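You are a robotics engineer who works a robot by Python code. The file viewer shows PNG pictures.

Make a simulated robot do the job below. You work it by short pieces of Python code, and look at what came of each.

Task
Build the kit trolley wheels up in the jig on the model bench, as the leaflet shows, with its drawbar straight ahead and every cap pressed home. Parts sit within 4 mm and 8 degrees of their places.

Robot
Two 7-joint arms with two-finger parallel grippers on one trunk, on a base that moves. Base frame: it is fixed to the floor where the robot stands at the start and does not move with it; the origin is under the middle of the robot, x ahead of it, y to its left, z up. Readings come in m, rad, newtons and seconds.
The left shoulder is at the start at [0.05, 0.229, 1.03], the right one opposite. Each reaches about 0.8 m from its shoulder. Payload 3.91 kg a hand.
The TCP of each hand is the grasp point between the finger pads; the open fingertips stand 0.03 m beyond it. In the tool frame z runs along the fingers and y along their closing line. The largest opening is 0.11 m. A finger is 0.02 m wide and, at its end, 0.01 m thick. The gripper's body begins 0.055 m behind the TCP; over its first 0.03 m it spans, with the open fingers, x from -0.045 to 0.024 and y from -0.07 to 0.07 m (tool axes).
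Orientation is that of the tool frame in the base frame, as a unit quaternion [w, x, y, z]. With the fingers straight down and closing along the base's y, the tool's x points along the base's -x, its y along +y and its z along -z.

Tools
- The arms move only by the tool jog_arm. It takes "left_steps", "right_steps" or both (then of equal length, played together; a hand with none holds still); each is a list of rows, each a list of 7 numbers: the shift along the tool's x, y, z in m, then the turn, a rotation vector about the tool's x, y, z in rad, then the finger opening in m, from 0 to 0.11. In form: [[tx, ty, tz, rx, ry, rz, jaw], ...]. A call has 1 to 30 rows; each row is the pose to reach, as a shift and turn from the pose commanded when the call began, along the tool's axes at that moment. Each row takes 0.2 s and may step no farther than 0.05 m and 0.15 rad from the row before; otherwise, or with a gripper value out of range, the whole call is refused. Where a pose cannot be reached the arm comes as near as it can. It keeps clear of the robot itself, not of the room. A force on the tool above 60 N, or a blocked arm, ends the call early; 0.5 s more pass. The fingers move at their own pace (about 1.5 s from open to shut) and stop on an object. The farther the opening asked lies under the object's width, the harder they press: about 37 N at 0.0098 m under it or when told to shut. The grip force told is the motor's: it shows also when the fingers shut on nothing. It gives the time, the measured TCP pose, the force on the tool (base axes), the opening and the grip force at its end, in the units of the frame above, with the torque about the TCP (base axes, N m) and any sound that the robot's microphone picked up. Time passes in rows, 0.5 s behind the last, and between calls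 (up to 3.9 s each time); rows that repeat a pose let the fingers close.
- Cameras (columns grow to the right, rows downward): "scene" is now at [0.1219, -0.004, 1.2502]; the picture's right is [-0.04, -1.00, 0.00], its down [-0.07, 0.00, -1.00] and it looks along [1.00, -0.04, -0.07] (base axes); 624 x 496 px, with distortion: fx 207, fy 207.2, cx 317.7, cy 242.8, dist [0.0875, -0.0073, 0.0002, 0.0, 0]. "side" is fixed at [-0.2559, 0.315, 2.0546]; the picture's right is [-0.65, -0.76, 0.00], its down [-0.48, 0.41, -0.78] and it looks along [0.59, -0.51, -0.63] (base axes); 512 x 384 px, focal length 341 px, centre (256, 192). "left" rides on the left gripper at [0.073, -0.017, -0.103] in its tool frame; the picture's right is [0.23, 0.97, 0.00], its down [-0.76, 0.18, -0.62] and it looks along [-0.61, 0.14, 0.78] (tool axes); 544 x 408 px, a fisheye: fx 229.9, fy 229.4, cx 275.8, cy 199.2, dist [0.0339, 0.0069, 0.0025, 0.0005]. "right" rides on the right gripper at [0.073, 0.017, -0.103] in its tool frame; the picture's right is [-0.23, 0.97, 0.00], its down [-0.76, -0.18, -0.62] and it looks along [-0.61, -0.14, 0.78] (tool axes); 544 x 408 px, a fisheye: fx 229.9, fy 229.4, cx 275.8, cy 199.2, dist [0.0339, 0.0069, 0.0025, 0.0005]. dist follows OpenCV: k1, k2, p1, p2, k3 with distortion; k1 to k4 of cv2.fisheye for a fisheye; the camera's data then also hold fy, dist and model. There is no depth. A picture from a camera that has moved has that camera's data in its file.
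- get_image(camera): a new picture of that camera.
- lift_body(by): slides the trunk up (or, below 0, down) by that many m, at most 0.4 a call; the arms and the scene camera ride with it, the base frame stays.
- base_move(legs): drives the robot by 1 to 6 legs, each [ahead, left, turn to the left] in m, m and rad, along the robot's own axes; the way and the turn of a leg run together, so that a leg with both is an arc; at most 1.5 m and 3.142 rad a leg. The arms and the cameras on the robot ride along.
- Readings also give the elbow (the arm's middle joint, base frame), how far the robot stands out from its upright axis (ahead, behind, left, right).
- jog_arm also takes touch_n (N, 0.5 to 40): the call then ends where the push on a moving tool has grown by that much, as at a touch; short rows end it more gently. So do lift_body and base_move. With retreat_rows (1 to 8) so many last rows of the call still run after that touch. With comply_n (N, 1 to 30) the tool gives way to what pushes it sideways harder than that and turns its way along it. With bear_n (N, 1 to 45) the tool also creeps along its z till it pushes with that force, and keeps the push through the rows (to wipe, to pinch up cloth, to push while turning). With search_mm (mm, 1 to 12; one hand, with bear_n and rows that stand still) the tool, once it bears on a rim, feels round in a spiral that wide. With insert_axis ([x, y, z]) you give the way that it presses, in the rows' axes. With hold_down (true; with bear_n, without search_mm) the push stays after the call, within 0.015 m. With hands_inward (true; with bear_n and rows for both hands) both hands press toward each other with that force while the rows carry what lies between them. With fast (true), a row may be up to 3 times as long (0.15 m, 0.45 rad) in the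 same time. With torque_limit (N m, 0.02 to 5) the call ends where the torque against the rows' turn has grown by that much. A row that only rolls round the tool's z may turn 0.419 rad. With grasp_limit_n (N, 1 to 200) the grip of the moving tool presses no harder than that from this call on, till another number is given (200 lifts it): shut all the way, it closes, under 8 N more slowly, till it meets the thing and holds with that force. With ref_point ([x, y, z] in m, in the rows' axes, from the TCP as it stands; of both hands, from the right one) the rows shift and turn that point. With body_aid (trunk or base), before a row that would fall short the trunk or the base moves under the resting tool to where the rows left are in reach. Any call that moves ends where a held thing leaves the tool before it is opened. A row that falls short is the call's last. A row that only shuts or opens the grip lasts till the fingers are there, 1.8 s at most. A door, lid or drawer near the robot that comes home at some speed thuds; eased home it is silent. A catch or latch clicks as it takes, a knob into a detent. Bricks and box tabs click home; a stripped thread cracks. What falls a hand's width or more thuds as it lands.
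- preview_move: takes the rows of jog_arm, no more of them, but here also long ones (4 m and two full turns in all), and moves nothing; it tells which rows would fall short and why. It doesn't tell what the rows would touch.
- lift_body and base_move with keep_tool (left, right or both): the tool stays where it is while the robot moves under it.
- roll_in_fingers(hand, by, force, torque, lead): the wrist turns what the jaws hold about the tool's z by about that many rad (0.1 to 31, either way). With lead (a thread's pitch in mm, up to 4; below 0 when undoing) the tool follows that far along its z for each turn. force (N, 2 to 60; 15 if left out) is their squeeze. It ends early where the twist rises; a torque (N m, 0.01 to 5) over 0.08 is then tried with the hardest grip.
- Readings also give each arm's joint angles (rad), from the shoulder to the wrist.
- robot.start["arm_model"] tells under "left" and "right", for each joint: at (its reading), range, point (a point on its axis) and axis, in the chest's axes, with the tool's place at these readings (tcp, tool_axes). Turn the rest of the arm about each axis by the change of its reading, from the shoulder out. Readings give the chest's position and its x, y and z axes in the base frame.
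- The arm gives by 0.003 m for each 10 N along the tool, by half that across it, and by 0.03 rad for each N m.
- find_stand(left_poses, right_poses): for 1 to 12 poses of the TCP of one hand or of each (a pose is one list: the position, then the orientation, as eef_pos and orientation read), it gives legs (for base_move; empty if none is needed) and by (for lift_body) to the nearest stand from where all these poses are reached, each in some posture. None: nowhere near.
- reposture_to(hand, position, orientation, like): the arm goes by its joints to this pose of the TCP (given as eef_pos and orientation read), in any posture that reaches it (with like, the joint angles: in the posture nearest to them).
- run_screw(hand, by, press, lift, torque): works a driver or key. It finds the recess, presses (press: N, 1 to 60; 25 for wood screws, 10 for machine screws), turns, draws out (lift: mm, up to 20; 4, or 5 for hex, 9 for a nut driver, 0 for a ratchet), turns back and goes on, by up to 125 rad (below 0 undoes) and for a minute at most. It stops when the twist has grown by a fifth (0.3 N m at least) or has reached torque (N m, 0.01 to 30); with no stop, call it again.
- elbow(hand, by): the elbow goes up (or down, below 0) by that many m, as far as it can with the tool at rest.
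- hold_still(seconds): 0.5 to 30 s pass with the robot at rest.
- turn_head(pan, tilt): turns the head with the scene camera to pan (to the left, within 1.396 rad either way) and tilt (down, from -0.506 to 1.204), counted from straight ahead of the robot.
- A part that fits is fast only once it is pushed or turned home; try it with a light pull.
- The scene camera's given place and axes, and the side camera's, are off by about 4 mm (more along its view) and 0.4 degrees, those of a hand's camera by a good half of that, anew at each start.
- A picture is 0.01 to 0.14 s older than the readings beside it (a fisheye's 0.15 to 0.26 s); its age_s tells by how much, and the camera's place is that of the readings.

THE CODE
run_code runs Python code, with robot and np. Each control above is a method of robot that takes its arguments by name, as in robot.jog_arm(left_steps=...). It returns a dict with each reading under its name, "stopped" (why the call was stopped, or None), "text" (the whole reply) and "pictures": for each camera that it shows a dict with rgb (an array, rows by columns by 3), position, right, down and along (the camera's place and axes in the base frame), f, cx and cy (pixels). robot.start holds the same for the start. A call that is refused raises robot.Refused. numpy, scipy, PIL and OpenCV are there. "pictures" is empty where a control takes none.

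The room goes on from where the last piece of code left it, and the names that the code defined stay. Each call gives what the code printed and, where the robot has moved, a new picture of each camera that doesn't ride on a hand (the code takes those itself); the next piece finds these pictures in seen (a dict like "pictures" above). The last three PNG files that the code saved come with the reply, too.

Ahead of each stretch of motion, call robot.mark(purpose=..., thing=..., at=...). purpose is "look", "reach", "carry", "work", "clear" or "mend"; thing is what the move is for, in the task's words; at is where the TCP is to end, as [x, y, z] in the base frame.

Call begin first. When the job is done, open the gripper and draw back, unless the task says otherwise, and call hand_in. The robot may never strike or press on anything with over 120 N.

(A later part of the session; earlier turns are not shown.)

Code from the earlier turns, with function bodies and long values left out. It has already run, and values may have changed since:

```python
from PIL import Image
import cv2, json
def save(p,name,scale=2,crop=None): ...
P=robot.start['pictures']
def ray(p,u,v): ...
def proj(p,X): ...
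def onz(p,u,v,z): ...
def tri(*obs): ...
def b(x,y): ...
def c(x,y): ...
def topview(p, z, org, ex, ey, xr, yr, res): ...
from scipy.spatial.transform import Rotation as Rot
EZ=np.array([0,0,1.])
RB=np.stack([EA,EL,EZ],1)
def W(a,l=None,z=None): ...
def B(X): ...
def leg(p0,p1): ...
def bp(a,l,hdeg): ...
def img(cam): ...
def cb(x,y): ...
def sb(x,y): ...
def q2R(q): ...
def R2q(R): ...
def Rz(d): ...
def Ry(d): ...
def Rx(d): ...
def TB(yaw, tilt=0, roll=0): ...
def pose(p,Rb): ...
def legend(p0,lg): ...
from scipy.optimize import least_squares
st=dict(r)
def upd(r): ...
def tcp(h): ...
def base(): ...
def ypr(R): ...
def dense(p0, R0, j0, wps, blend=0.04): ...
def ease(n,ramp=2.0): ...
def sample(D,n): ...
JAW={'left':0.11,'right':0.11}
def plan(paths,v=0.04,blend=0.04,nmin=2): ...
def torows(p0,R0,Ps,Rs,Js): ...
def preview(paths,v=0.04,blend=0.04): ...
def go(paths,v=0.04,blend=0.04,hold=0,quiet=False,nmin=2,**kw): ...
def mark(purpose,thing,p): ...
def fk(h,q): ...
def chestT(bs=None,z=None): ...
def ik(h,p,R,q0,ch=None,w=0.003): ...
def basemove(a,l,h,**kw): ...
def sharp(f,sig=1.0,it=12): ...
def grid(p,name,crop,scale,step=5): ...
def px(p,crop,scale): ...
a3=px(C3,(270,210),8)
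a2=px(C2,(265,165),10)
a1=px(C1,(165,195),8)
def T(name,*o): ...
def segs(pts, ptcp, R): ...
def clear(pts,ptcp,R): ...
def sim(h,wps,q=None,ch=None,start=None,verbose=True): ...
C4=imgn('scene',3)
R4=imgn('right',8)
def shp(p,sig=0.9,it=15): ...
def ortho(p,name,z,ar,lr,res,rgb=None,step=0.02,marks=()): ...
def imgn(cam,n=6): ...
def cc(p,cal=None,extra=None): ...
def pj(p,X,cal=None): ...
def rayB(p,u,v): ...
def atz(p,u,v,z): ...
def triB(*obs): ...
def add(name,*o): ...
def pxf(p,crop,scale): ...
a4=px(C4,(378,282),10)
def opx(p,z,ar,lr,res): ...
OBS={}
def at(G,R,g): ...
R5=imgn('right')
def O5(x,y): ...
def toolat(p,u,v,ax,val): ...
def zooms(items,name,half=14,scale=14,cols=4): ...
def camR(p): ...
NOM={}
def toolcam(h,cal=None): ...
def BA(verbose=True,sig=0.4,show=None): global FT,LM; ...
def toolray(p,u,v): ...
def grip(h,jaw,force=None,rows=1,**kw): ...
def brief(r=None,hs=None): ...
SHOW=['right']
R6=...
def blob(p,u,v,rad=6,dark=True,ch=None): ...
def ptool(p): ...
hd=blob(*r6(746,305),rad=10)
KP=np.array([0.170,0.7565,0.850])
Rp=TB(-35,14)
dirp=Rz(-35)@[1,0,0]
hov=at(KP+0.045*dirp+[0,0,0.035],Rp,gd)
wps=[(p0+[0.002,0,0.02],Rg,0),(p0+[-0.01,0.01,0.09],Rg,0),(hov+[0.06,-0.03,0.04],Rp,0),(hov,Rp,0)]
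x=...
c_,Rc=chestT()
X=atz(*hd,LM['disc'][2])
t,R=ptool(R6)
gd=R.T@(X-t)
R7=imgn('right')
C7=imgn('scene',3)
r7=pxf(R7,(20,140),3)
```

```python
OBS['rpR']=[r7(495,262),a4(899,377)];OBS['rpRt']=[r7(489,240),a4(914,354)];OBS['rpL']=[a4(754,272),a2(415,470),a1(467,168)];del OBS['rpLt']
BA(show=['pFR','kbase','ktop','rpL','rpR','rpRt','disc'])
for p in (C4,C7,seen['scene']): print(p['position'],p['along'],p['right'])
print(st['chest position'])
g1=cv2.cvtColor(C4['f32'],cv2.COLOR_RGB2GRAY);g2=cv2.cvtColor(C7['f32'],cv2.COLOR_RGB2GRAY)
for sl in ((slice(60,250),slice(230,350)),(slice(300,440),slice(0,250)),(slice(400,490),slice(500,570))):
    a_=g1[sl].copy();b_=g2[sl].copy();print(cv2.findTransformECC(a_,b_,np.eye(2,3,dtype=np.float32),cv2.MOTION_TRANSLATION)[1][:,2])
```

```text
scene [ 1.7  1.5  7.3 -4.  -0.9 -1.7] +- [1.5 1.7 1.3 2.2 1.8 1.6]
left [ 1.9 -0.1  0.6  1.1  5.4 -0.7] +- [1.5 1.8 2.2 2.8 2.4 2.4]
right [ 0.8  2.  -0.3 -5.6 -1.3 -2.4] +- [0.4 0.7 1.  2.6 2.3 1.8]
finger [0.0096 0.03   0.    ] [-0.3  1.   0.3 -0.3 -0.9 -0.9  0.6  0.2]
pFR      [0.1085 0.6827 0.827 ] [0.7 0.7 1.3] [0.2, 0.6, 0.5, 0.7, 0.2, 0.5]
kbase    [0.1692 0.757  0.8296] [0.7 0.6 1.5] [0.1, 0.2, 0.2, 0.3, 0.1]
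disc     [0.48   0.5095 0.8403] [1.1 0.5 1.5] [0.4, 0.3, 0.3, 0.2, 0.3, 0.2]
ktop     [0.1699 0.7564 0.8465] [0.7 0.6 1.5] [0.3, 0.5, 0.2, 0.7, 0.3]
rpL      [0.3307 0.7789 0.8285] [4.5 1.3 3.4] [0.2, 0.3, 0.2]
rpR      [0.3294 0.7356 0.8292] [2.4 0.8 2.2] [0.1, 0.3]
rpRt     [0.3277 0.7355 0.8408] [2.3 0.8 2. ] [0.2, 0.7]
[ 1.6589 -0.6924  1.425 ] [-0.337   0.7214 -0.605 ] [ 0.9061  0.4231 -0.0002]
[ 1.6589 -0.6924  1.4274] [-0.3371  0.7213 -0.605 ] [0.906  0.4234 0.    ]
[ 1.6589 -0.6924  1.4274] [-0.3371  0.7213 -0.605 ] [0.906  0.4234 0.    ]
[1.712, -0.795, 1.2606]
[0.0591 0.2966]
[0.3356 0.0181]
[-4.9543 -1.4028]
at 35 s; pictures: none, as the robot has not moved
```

```python
_cache={}
def upd(r):
    for k,v in r.items():
        if k!='pictures': st[k]=v
    _cache.clear();return r
def tcp(h):
    if h not in _cache:
        p=img(h);p['cam']=h;_cache[h]=ptool(p)
    return _cache[h]
import inspect
src=None
PSV=np.r_[[0.00015]*3,[0.0005]*3]
BA.__code__=BA.__code__.replace(co_consts=tuple(0.00015 if c_==0.0004 else 0.0005 if c_==0.0012 else c_ for c_ in BA.__code__.co_consts))
BA(show=['pFR','kbase','ktop','disc','b1','wood'])
X=atz(*hd,LM['disc'][2]);t,R=ptool(R6);gd=R.T@(X-t);nd=R.T@EZ
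KP=np.r_[(LM['ktop'][:2]+LM['kbase'][:2])/2,0.848];print(KP,gd)
# level the disc
Rp=TB(-35,14);ax=np.cross(Rp@nd,EZ);Rp=Rot.from_rotvec(ax).as_matrix()@Rp
r=go({'right':[(at(KP+[0,0,0.022],Rp,gd),Rp,0),(at(KP+[0,0,0.007],Rp,gd),Rp,0)]},v=0.02,blend=0.02)
t,R=tcp('right');print('hole at',t+R@gd)
R8=imgn('right');save(R8['sh'][::-1,::-1],'a.png',6,(150,170,400,340))
```

```text
scene [ 1.1  2.2  7.9 -2.9 -0.3 -2.5] +- [1.2 1.4 0.9 1.7 1.4 0.9]
left [ 2.2 -0.1  0.4  0.9  5.8 -1. ] +- [1.5 1.8 2.2 2.7 2.2 2.2]
right [ 0.7  2.1 -0.7 -6.4 -0.3 -2.2] +- [0.3 0.7 0.9 1.9 1.8 1.5]
finger [0.0096 0.0296 0.0001] [-0.3  1.   0.2 -0.4 -0.9 -1.   0.6  0.1]
pFR      [0.1082 0.683  0.8275] [0.6 0.5 1.1] [0.3, 0.5, 0.6, 0.7, 0.2, 0.5]
kbase    [0.1688 0.7572 0.83  ] [0.6 0.5 1.3] [0.1, 0.2, 0.2, 0.4, 0.1]
disc     [0.4804 0.5095 0.8403] [0.9 0.4 1.3] [0.4, 0.4, 0.4, 0.2, 0.4, 0.3]
b1       [0.4065 0.4947 0.8357] [0.6 0.3 1.2] [0.3, 0.4, 0.5, 0.5, 0.1, 0.3]
wood     [0.4396 0.3607 0.8306] [0.7 0.7 1.1] [0.4, 0.2, 0.1, 0.3]
ktop     [0.1695 0.7565 0.8468] [0.5 0.5 1.3] [0.3, 0.5, 0.2, 0.7, 0.3]
[0.1692 0.7568 0.848 ] [-0.0022 -0.0006  0.0243]
t 36.8 stopped None 
  right [0.1638 0.7616 0.879 ] z [ 0.192 -0.136 -0.972] y [ 0.574  0.819 -0.001] w 0.1034 g 9.3 F [-0.1 -0.2  0. ] elb [0.21 0.54 1.22]
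hole at [0.1699 0.7565 0.8559]
at 37 s; pictures: scene, side, a.png
```

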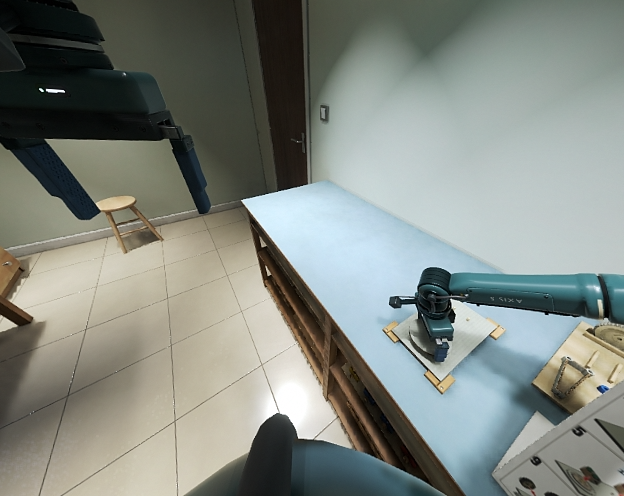

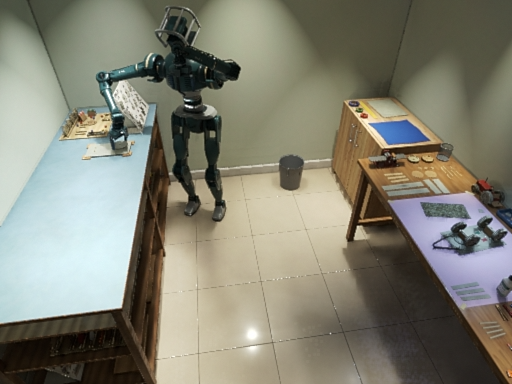

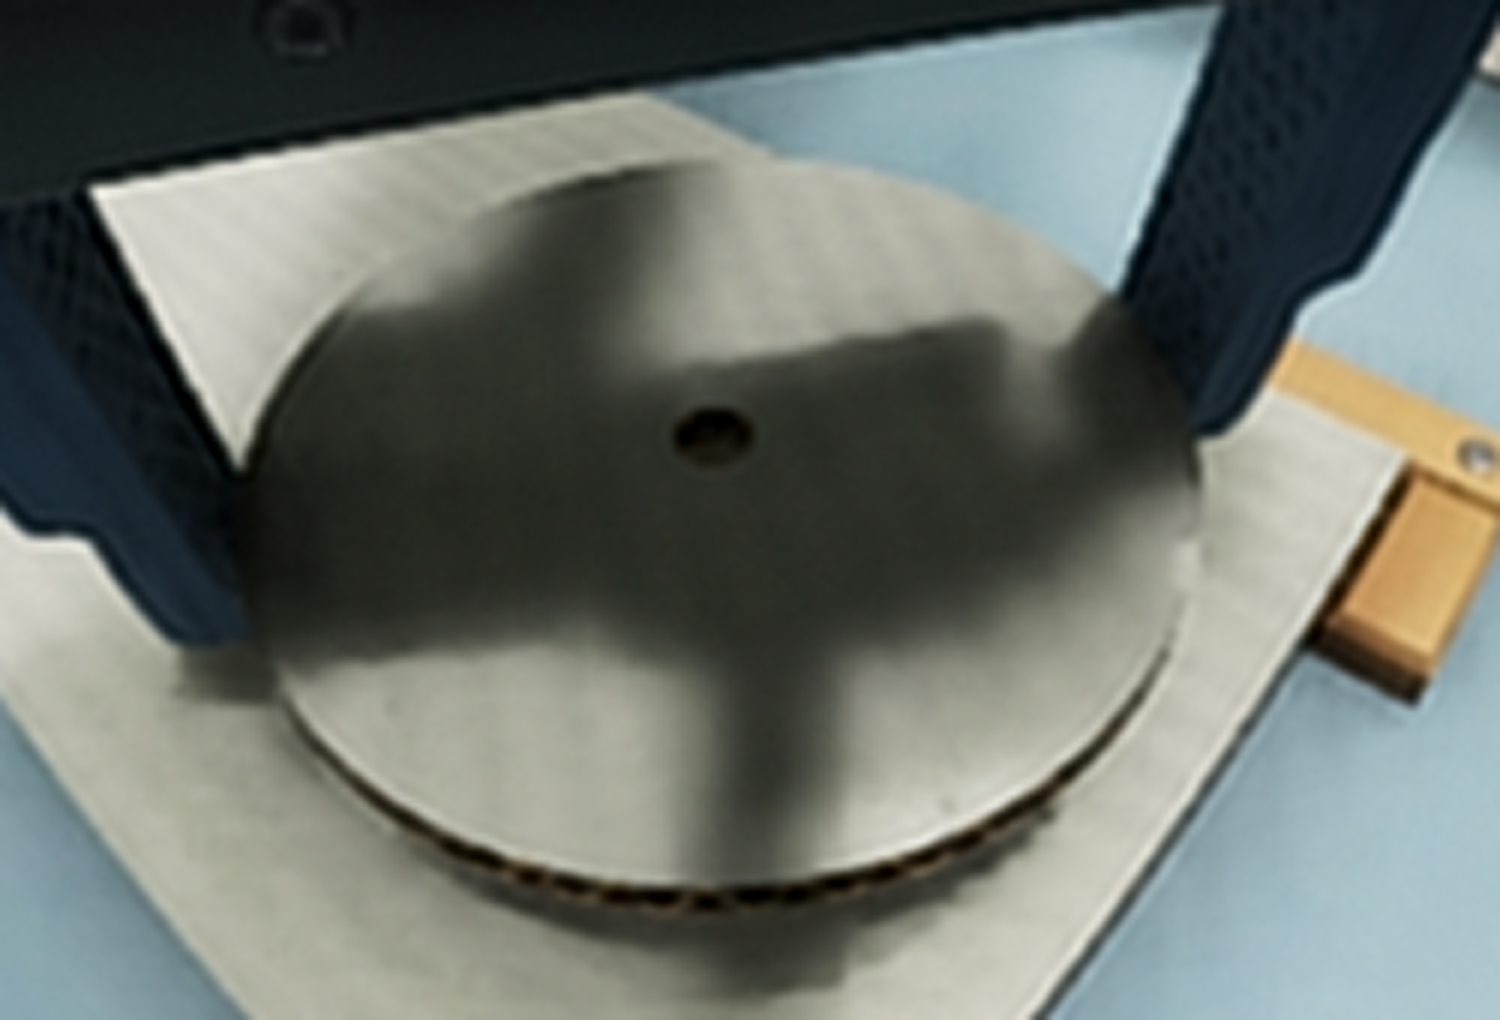

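```python
r=go({'right':[(at([*KP[:2],0.851],Rp,gd),Rp,0),(at([*KP[:2],0.838],Rp,gd),Rp,0)]},v=0.004,blend=0.004,touch_n=3)
t,R=tcp('right');print('hole at',t+R@gd)
R9=imgn('right');save(R9['sh'][::-1,::-1],'a.png',4,(150,170,400,340))
```

```text
t 38.0 stopped stopped in row 3 (right hand): the force on the tool changed by as much as was asked; the commanded pose now lies on the row's line, as far along as the tool got ["stopped in row 3 (right hand): the force on the tool changed by as much as was asked; the commanded pose now lies on the row's line, as far along as the tool got"]
  right [0.1623 0.7629 0.8768] z [ 0.2   -0.132 -0.971] y [0.574 0.819 0.007] w 0.1034 g 8.8 F [ 0.5  0.2 -0.5] elb [0.21 0.54 1.21]
hole at [0.1686 0.7579 0.8538]
at 38 s; pictures: scene, side, a.png
```

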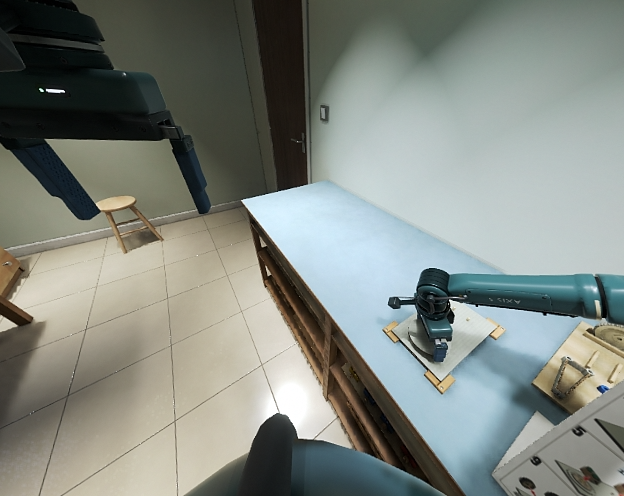

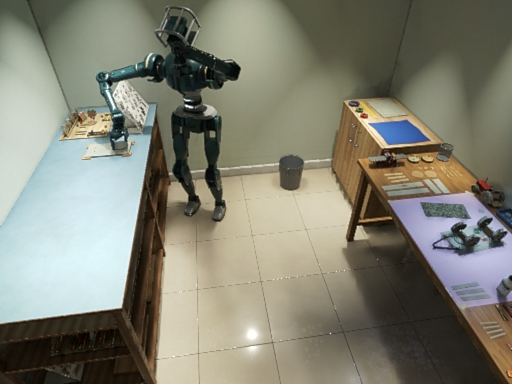

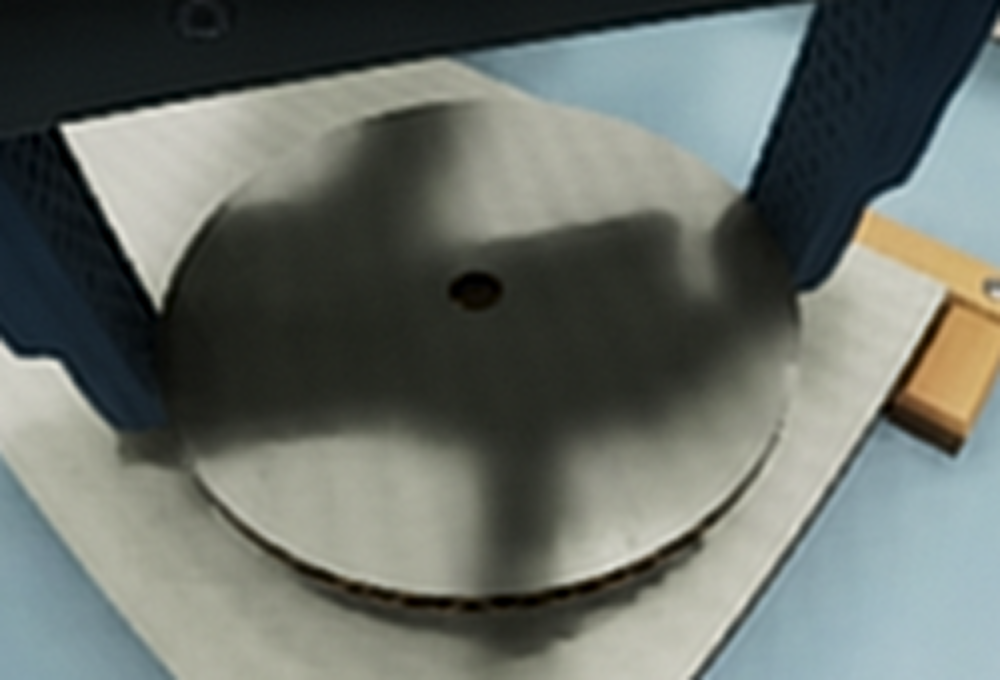

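```python
def bright(p,gain=3.0):
    q=dict(p);q['sh']=(255*np.clip((p['sh']/255.)*gain,0,1)**0.8).astype(np.uint8);return q
R9=imgn('right',16)
zooms([(bright(p),*hd[1:]) for p in (R6,R7,R8,R9)],'a.png',half=12,scale=15)
for p in (R8,R9): print(pj(p,[*KP[:2],0.847]))
r=upd(robot.hold_still(seconds=0.5));brief(r)
```

```text
[[273.6275 155.6188]]
[[273.7112 159.8056]]
t 38.5 stopped None 
  right [0.1624 0.7629 0.8767] z [ 0.2   -0.132 -0.971] y [0.574 0.819 0.006] w 0.1034 g 9.2 F [ 0.3  0.3 -0.1] elb [0.21 0.54 1.21]
at 39 s; pictures: scene, side, a.png
```

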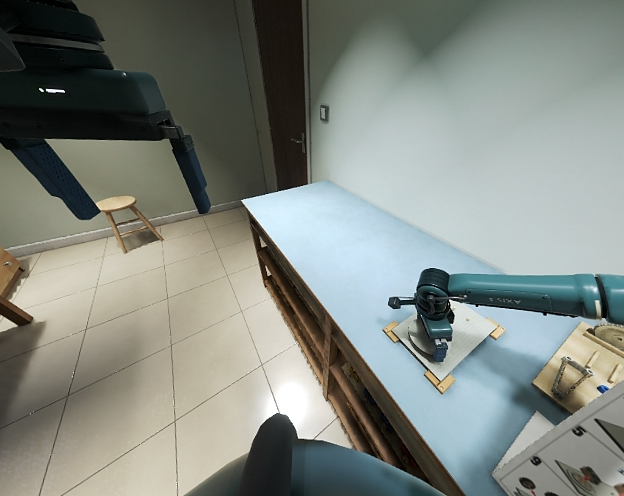

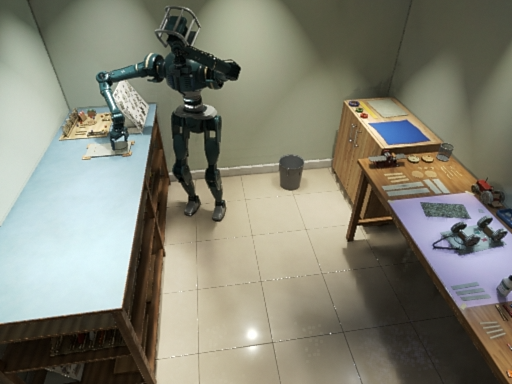

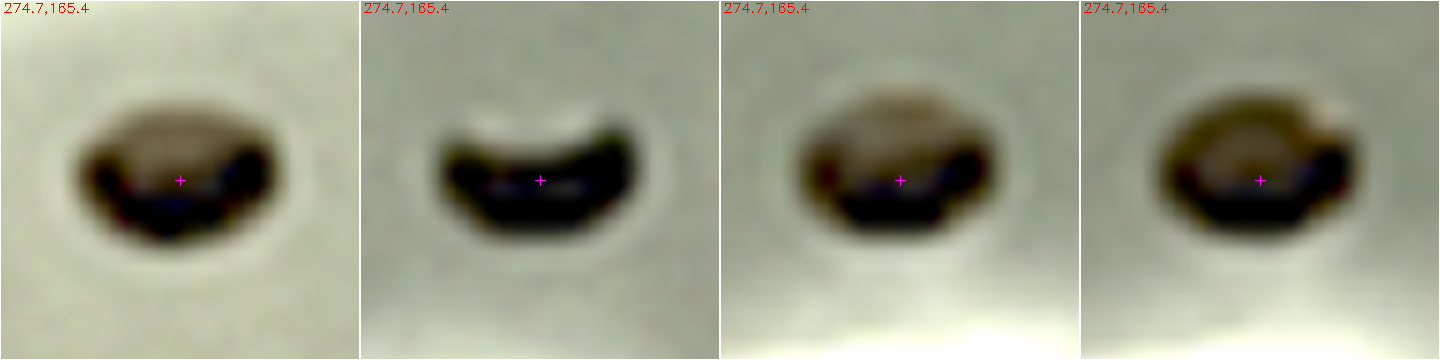

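```python
print(triB((R7,258.3,78.2),(R9,274.5,164.2)))
print(triB((R7,258.3,78.2),(R9,274.5,164.2),(R8,274.3,160)))
o,d=rayB(R7,258.3,78.2)
for z in (0.846,0.848,0.85,0.852,0.854): print(z,atz(R7,258.3,78.2,z),atz(R9,274.5,164.2,z))
print(atz(R7,258.0,67.4,0.8275),atz(R7,258.0,67.4,0.83))
t,R=tcp('right');print('hole',t+R@gd, atz(R9,*hd[1:],(t+R@gd)[2]))
```

```text
(array([0.168 , 0.7585, 0.8534]), [0.0001, 0.0001])
(array([0.1679, 0.7585, 0.8536]), [0.0001, 0.0001, 0.0001])
0.846 [0.17   0.7561 0.846 ] [0.173  0.7535 0.846 ]
0.848 [0.1694 0.7568 0.848 ] [0.1716 0.7548 0.848 ]
0.85 [0.1689 0.7574 0.85  ] [0.1703 0.7561 0.85  ]
0.852 [0.1684 0.7581 0.852 ] [0.1689 0.7575 0.852 ]
0.854 [0.1679 0.7587 0.854 ] [0.1676 0.7588 0.854 ]
[0.1692 0.7565 0.8275] [0.1687 0.7572 0.83  ]
hole [0.1686 0.7579 0.8537] [0.1686 0.7579 0.8537]
at 39 s; pictures: none, as the robot has not moved
```

```python
def rel(h,d,n=None,v=0.004,jaw=None,hold=0,quiet=False,**kw):
    t,R=tcp(h);d=np.array(d,float);n=n or max(1,int(np.ceil(np.linalg.norm(d)/v)))
    j=JAW[h] if jaw is None else jaw
    rows=[[*map(float,R.T@d*(i+1)/n),0,0,0,j] for i in range(n)];rows+=[rows[-1]]*hold
    r=upd(robot.jog_arm(**{h+'_steps':rows},**kw));JAW[h]=j
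    if not quiet: brief(r)
    return r
def brief(r=None,hs=None):
    if r is not None:
        keys=('time_s','left_','right_','trunk','robot x','stands','chest','head pan','right joints','left joints')
        ex=[l[:200] for l in r['text'].split('\n') if not l.startswith(keys)]
        print('t',r.get('time_s'),ex if ex else '')
    for h in (hs or SHOW):
        p,R=tcp(h);print(' ',h,p,*ypr(R),'w',st[h+'_width'],'g',st[h+'_grasp_force'],'F',(np.array(st[h+'_force'])@RB).round(1),'elb',B(st[h+'_elbow']).round(2))
r=rel('right',[0.0003,-0.0003,-0.0145],touch_n=6)
t,R=tcp('right');print('hole at',t+R@gd)
R10=imgn('right');save(R10['sh'][::-1,::-1],'a.png',4,(150,170,400,340))
```

```text
t 39.5 ["stopped in row 3 (right hand): the force on the tool changed by as much as was asked; the commanded pose now lies on the row's line, as far along as the tool got"]
  right [0.1635 0.7619 0.877 ] z [ 0.2   -0.133 -0.971] y [0.574 0.819 0.006] w 0.1034 g 9.1 F [ 0.4 -0.4  0.9] elb [0.21 0.54 1.22]
hole at [0.1698 0.7569 0.854 ]
at 40 s; pictures: scene, side, a.png
```

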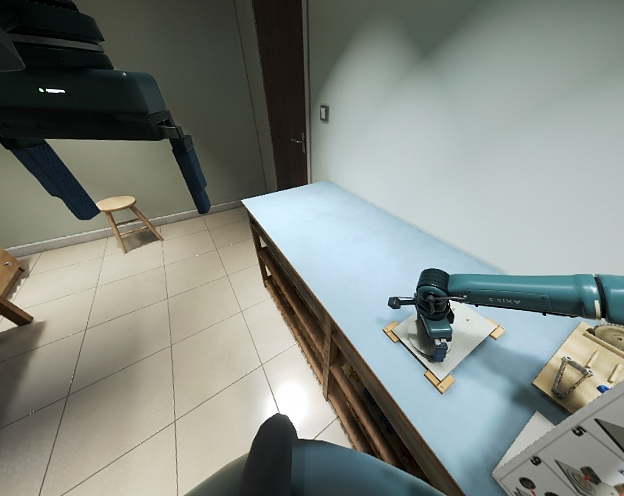

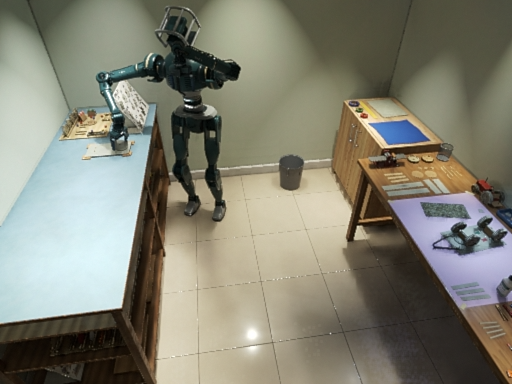

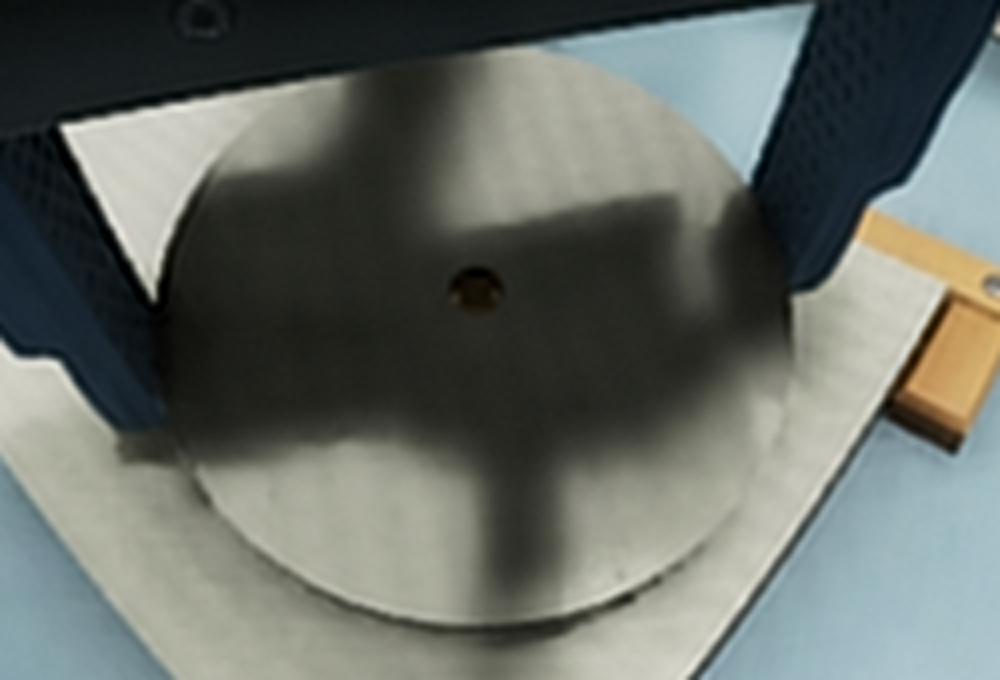

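```python
R10=imgn('right',16)
f10=pxf(R10,(150,170),4);f9=pxf(R9,(150,170),4)
def circ3(c_,n,r_,N=180):
    n=n/np.linalg.norm(n);u=np.cross(n,[0.3,0.5,0.81]);u/=np.linalg.norm(u);v=np.cross(n,u);t=np.linspace(0,2*np.pi,N)
    return c_+r_*(np.cos(t)[:,None]*u+np.sin(t)[:,None]*v)
def fitdisc(pts):
    tc=toolcam('right')
    def f(x):
        n=Rot.from_rotvec([x[0],x[1],0]).as_matrix()@nd;out=[]
        for p,u,v in pts:
            o,d=ray(tc,u,v);X=o+d*((x[2:5]-o)@n)/(d@n);out.append(np.linalg.norm(X-x[2:5])-0.052)
        return np.r_[np.array(out)/0.0003,(x[2:5]-gd)/0.002]
    s=least_squares(f,np.r_[0,0,gd]);print(np.degrees(s.x[:2]),s.x[2:],s.fun.round(1));return s.x
x9=fitdisc([f9(*xy) for xy in [(470,100),(350,127),(230,190),(162,330),(200,487),(300,566),(480,596),(650,562),(780,432),(798,330),(700,160)]])
x10=fitdisc([f10(*xy) for xy in [(560,52),(660,98),(740,175),(793,330),(765,460),(650,585),(490,624),(350,598),(230,530),(160,330),(200,190),(280,113)]])
zooms([(bright(p),*hd[1:]) for p in (R9,R10)],'a.png',half=12,scale=24)
print(pj(R10,[*KP[:2],0.847]),pj(R10,[*KP[:2],0.85]))
```

```text
[ 0.0274 -2.3065] [-0.0003 -0.0002  0.023 ] [ 0.6 -3.1  3.7 -2.6  1.2  1.1 -2.5  1.7  0.6 -1.5  0.9  0.9  0.2 -0.6]
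[  2.2331 -18.9024] [-0.0002 -0.0003  0.0231] [ 2.4 -0.4 -1.4 -0.7  0.9  2.3 -1.7 -2.8  3.1 -0.5  1.6 -2.6  1.   0.2 -0.6]
[[273.3868 157.8899]] [[273.6212 160.9205]]
at 40 s; pictures: a.png
```

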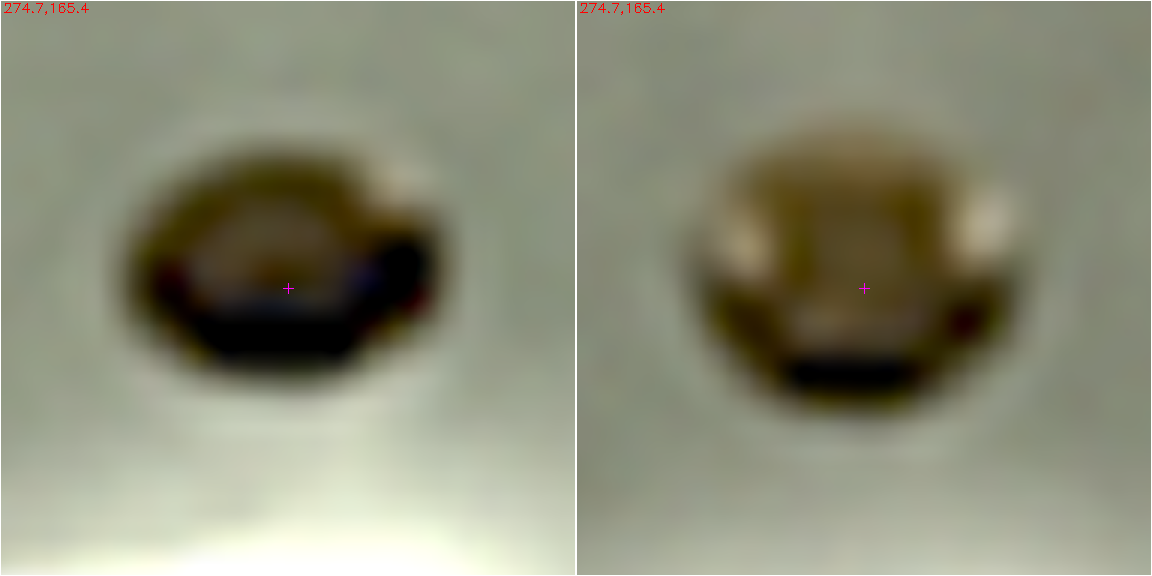

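```python
nd2=Rot.from_rotvec([0,x10[1],0]).as_matrix()@nd
t,R=tcp('right');print(R@nd2)
gd=np.array([-0.0015,-0.0005,0.0236])
ax=np.cross(R@nd2,EZ);ax=ax/np.linalg.norm(ax)*np.arcsin(np.linalg.norm(ax));Rp=Rot.from_rotvec(ax).as_matrix()@R
hp=t+R@gd;print(hp,Rp[:,2])
mark('mend','grey disc, tilted on the king pin',at([0.1695,0.7567,0.856],Rp,gd))
wp=[(at(hp+(np.array([0.1695,0.7567,0.856])-hp)*f,Rot.from_rotvec(ax*f).as_matrix()@R,gd),Rot.from_rotvec(ax*f).as_matrix()@R,0) for f in(.25,.5,.75,1)]
r=go({'right':wp},v=0.025,blend=0.002,grasp_limit_n=20)
t,R=tcp('right');print('hole at',t+R@gd)
R11=imgn('right',12);save(R11['sh'][::-1,::-1],'a.png',4,(150,170,400,340))
zooms([(bright(R11,2),*hd[1:])],'b.png',half=12,scale=24)
print(pj(R11,[*KP[:2],0.847]),pj(R11,[*KP[:2],0.85]))
```

```text
[-0.266   0.1841  0.9462]
[0.1692 0.7575 0.8545] [-0.0684  0.0525 -0.9963]
t 41.0 
  right [0.1703 0.7572 0.8808] z [-0.064  0.055 -0.996] y [0.575 0.818 0.008] w 0.1031 g 17.4 F [ 1.4  0.  -0.4] elb [0.21 0.49 1.22]
hole at [0.1697 0.7572 0.8571]
[[273.9601 158.4835]] [[273.8708 160.2871]]
at 41 s; pictures: scene, side, a.png, b.png
```

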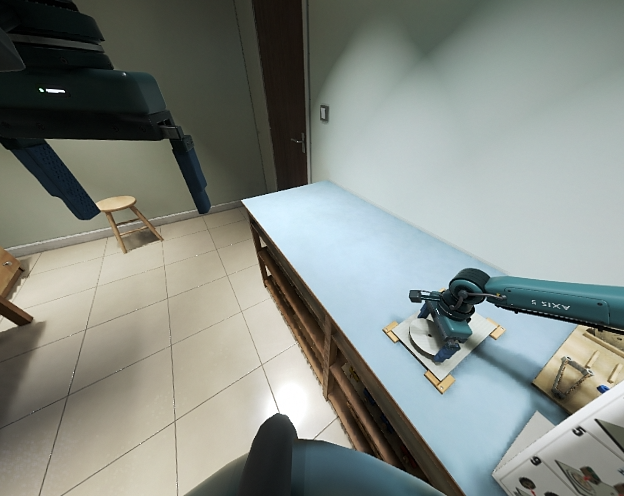

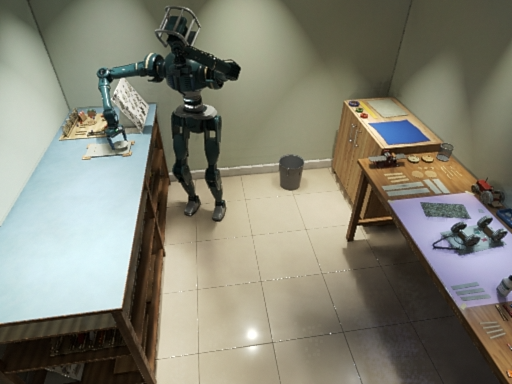

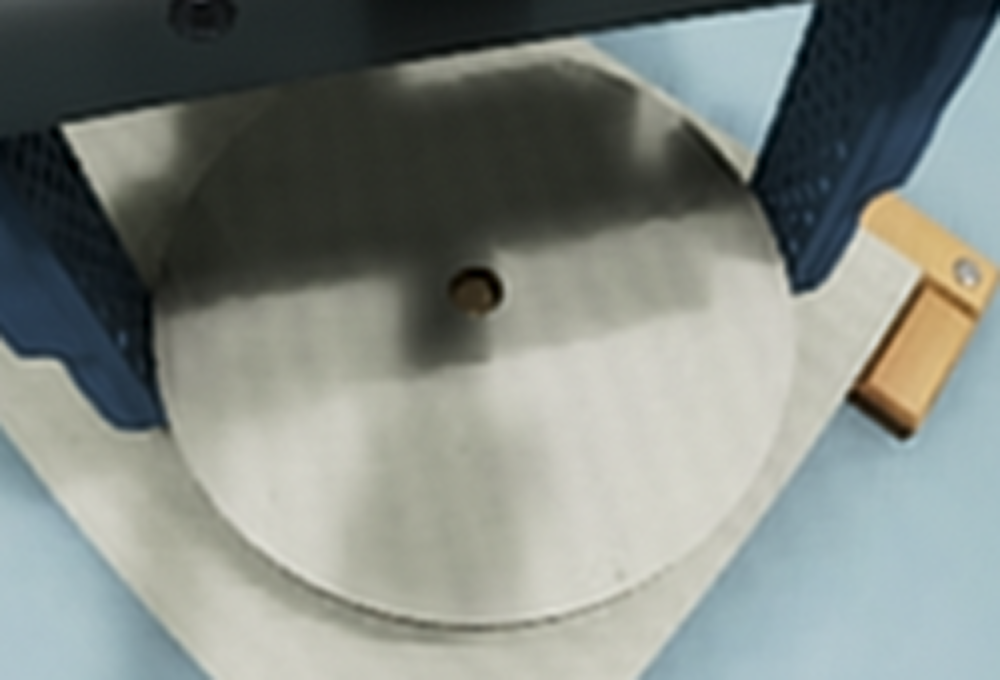

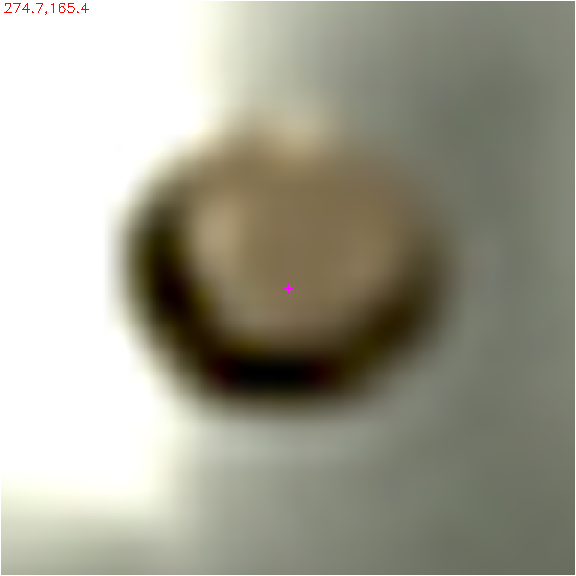

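```python
print(triB((R7,258.3,78.2),(R9,274.5,164.2),(R11,275.1,163.6)))
print(triB((R9,274.5,164.2),(R11,275.1,163.6)),triB((R7,258.3,78.2),(R11,275.1,163.6)))
f11=pxf(R11,(150,170),4);f8=pxf(R8,(150,170),6)
print('screw',triB(r7(1185,501),f11(966,273),f8(1478,455)))
print('corner',triB(r7(1148,510),f11(922,267),f8(1410,456),f9(948,288)))
h11=blob(R11,*hd[1:],rad=10);t,R=tcp('right');print(h11[1:],atz(R11,274.6,164.7,(t+R@gd)[2]))
x11=fitdisc([f11(*xy) for xy in [(560,55),(680,118),(750,195),(795,330),(765,460),(650,585),(490,624),(350,600),(230,530),(157,330),(200,190)]])
```

```text
(array([0.1697, 0.757 , 0.8513]), [0.0013, 0.0002, 0.0015])
(array([0.1721, 0.7545, 0.8474]), [0.0001, 0.0001]) (array([0.1539, 0.7762, 0.9075]), [0.0002, 0.0002])
screw (array([0.1002, 0.6754, 0.8287]), [0.0008, 0.0009, 0.0007])
corner (array([0.1086, 0.6823, 0.8288]), [0.0018, 0.002, 0.0005, 0.0008])
(276.2914123535156, 166.42144775390625) [0.1695 0.7573 0.8571]
[  0.0662 -18.9134] [ 0.     -0.0005  0.0228] [ 1.8 -1.4 -1.1  1.   0.2  1.4 -2.  -1.7  3.1 -0.3 -1.   0.8 -0.  -0.4]
at 41 s; pictures: none, as the robot has not moved
```

```python
for n,p,f_,s_,c_ in (('R7',R7,r7,(1185,501),(1148,510)),('R8',R8,f8,(1478,455),(1410,456)),('R11',R11,f11,(966,273),(922,267))):
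    print(n,atz(*f_(*s_),0.825),atz(*f_(*c_),0.828))
ims=[ortho(cc(p),None,0.828,(0.08,0.14),(0.655,0.715),0.00016,p['sh'],step=0.01) for p in (R7,R8,R9,R11)]
Image.fromarray(np.hstack(ims)).save('a.png')
```

```text
R7 [0.0987 0.673  0.825 ] [0.108  0.6838 0.828 ]
R8 [0.1007 0.6721 0.825 ] [0.1091 0.6819 0.828 ]
R11 [0.0997 0.6714 0.825 ] [0.1094 0.6796 0.828 ]
at 41 s; pictures: a.png
```

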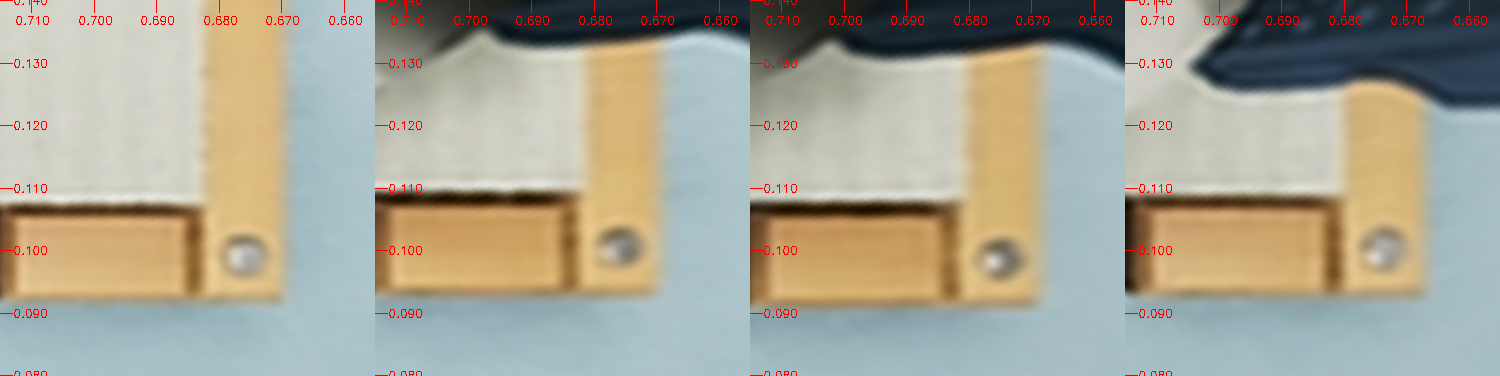

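```python
t,R=tcp('right');d=0.0012*dirp+0.0004*R[:,1]
rows=[[*map(float,R.T@(d+[0,0,-z])),0,0,0,0] for z in (0.0005,0.002,0.004,0.006,0.009,0.012,0.015,0.018)]
mark('carry','grey disc onto the king pin',t+d+[0,0,-0.018])
r=upd(robot.jog_arm(right_steps=rows,touch_n=5));brief(r)
t,R=tcp('right');print('hole at',t+R@gd)
R12=imgn('right',8);save(R12['sh'][::-1,::-1],'a.png',4,(150,170,400,340))
```

```text
t 42.5 ["stopped in row 5 (right hand): the force on the tool changed by as much as was asked; the commanded pose now lies on the row's line, as far along as the tool got"]
  right [0.1699 0.7581 0.8778] z [-0.063  0.054 -0.997] y [0.576 0.818 0.008] w 0.1031 g 17.1 F [-0.1 -0.8 -0.2] elb [0.21 0.49 1.22]
hole at [0.1694 0.7581 0.8541]
at 43 s; pictures: scene, side, a.png
```

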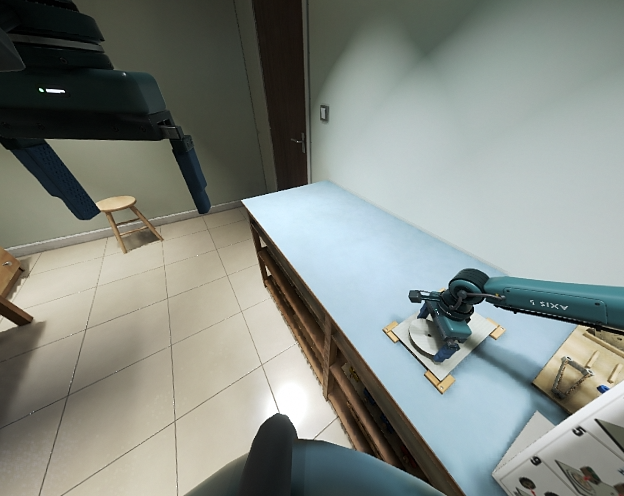

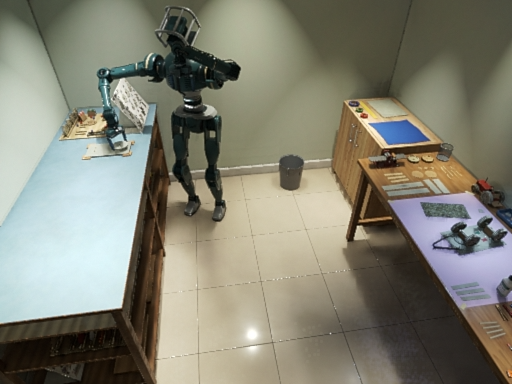

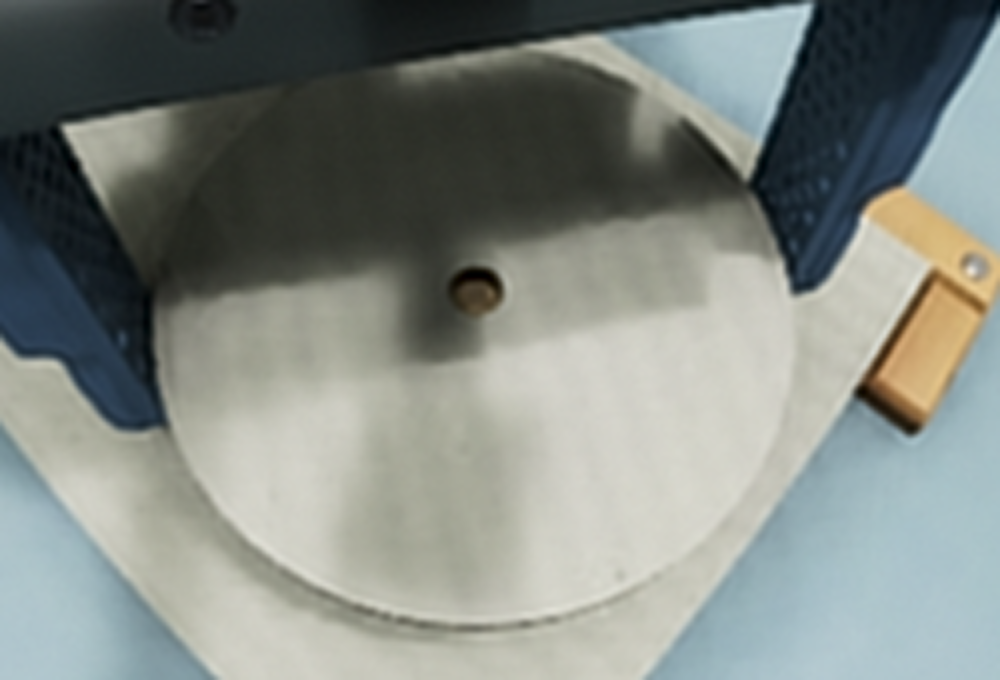

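```python
R12=imgn('right',20)
zooms([(bright(p,1.6),*hd[1:]) for p in (R11,R12)],'a.png',half=12,scale=26)
print(r['text'])
```

```text
time_s: 42.5
left_eef_pos: [1.3693, -0.5594, 1.3205]
left_orientation: [-0.001, 0.881, -0.473, 0.001]
left_force: [0.7, 0.3, -0.3]
left_ft_torque: [0.0, -0.02, -0.02]
left_width: 0.1101
left_grasp_force: 0.1
left_joint angles: [2.03, 0.656, -1.332, 1.731, 2.054, -1.995, 1.227]
left_elbow: [1.2237, -0.7878, 1.3784]
right_eef_pos: [1.8054, -0.2666, 0.8777]
right_orientation: [-0.042, -0.196, 0.98, -0.004]
right_force: [0.6, -0.5, -0.2]
right_ft_torque: [0.0, 0.0, 0.0]
right_width: 0.1031
right_grasp_force: 17.1
right_joint angles: [1.265, 1.239, -1.838, 1.763, -1.733, 0.986, -0.815]
right_elbow: [2.0512, -0.3772, 1.2216]
right joints allow a turn about the tool's z of: [3.84, -2.094]
trunk travel left (down, up): [-0.481, 0.022]
robot x, y, heading: [1.7115, -0.7975, 2.158]
stands out: [0.458, 0.295, 0.47, 0.579]
chest position: [1.712, -0.7952, 1.2606]
chest axes: [[-0.553, 0.8332, 0.0001], [-0.8332, -0.553, -0.0001], [0.0, -0.0001, 1.0]]
head pan, tilt: [-0.148, 0.649]
stopped in row 5 (right hand): the force on the tool changed by as much as was asked; the commanded pose now lies on the row's line, as far along as the tool got
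at 43 s; pictures: a.png
```

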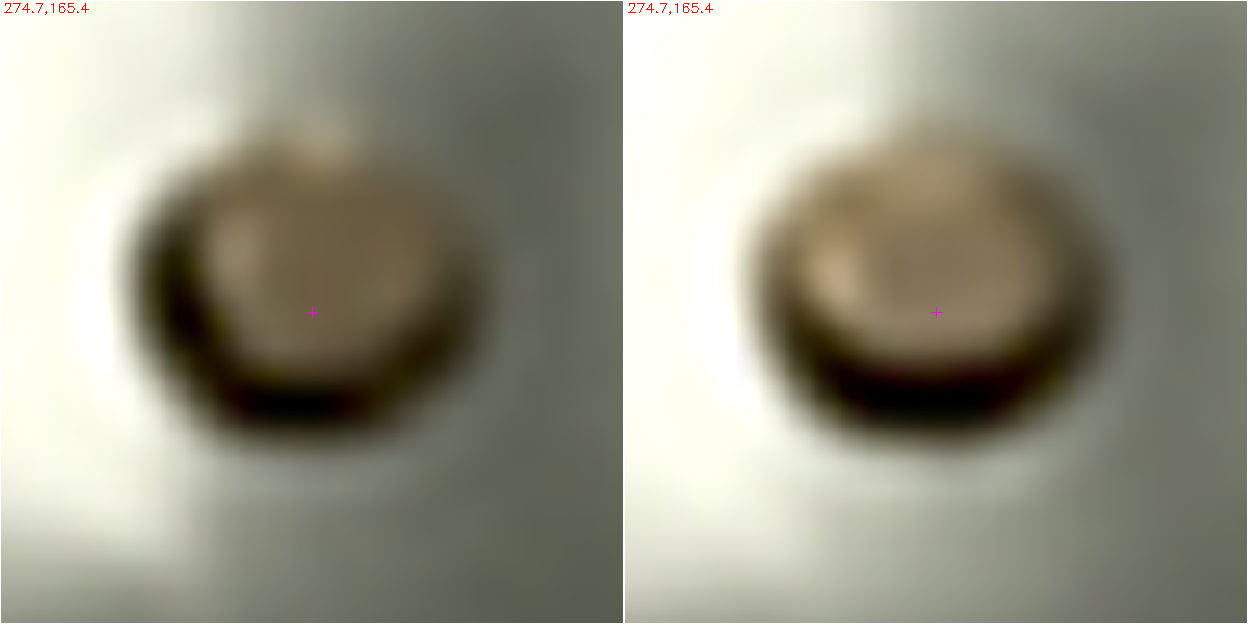

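```python
def search(h,axis,bear=10,mm=2,rows=3,**kw):
    t,R=tcp(h);ax=[float(x) for x in R.T@np.array(axis,float)]
    r=upd(robot.jog_arm(**{h+'_steps':[[0,0,0,0,0,0,JAW[h]]]*rows},bear_n=bear,search_mm=mm,insert_axis=ax,**kw));brief(r);return r
mark('work','grey disc: push it down the king pin',t+[0,0,-0.016])
r=search('right',[0,0,-1],12,2,grasp_limit_n=30)
t,R=tcp('right');print('hole at',t+R@gd)
R13=imgn('right',8);save(R13['sh'][::-1,::-1],'a.png',4,(150,170,400,340))
```

```text
t 47.0 ['the right tool went since the first touch: [0.0021, -0.0004, -0.0154]', 'stopped in row 3 (right hand): it sank and bears again, or is held from two sides; the commanded pose is now the measured one']
  right [0.1717 0.7546 0.8612] z [-0.061  0.043 -0.997] y [0.575 0.818 0.001] w 0.103 g 28.3 F [ 0.3 -0.9  2.9] elb [0.21 0.5  1.21]
hole at [0.1712 0.7543 0.8376]
at 47 s; pictures: scene, side, a.png
```

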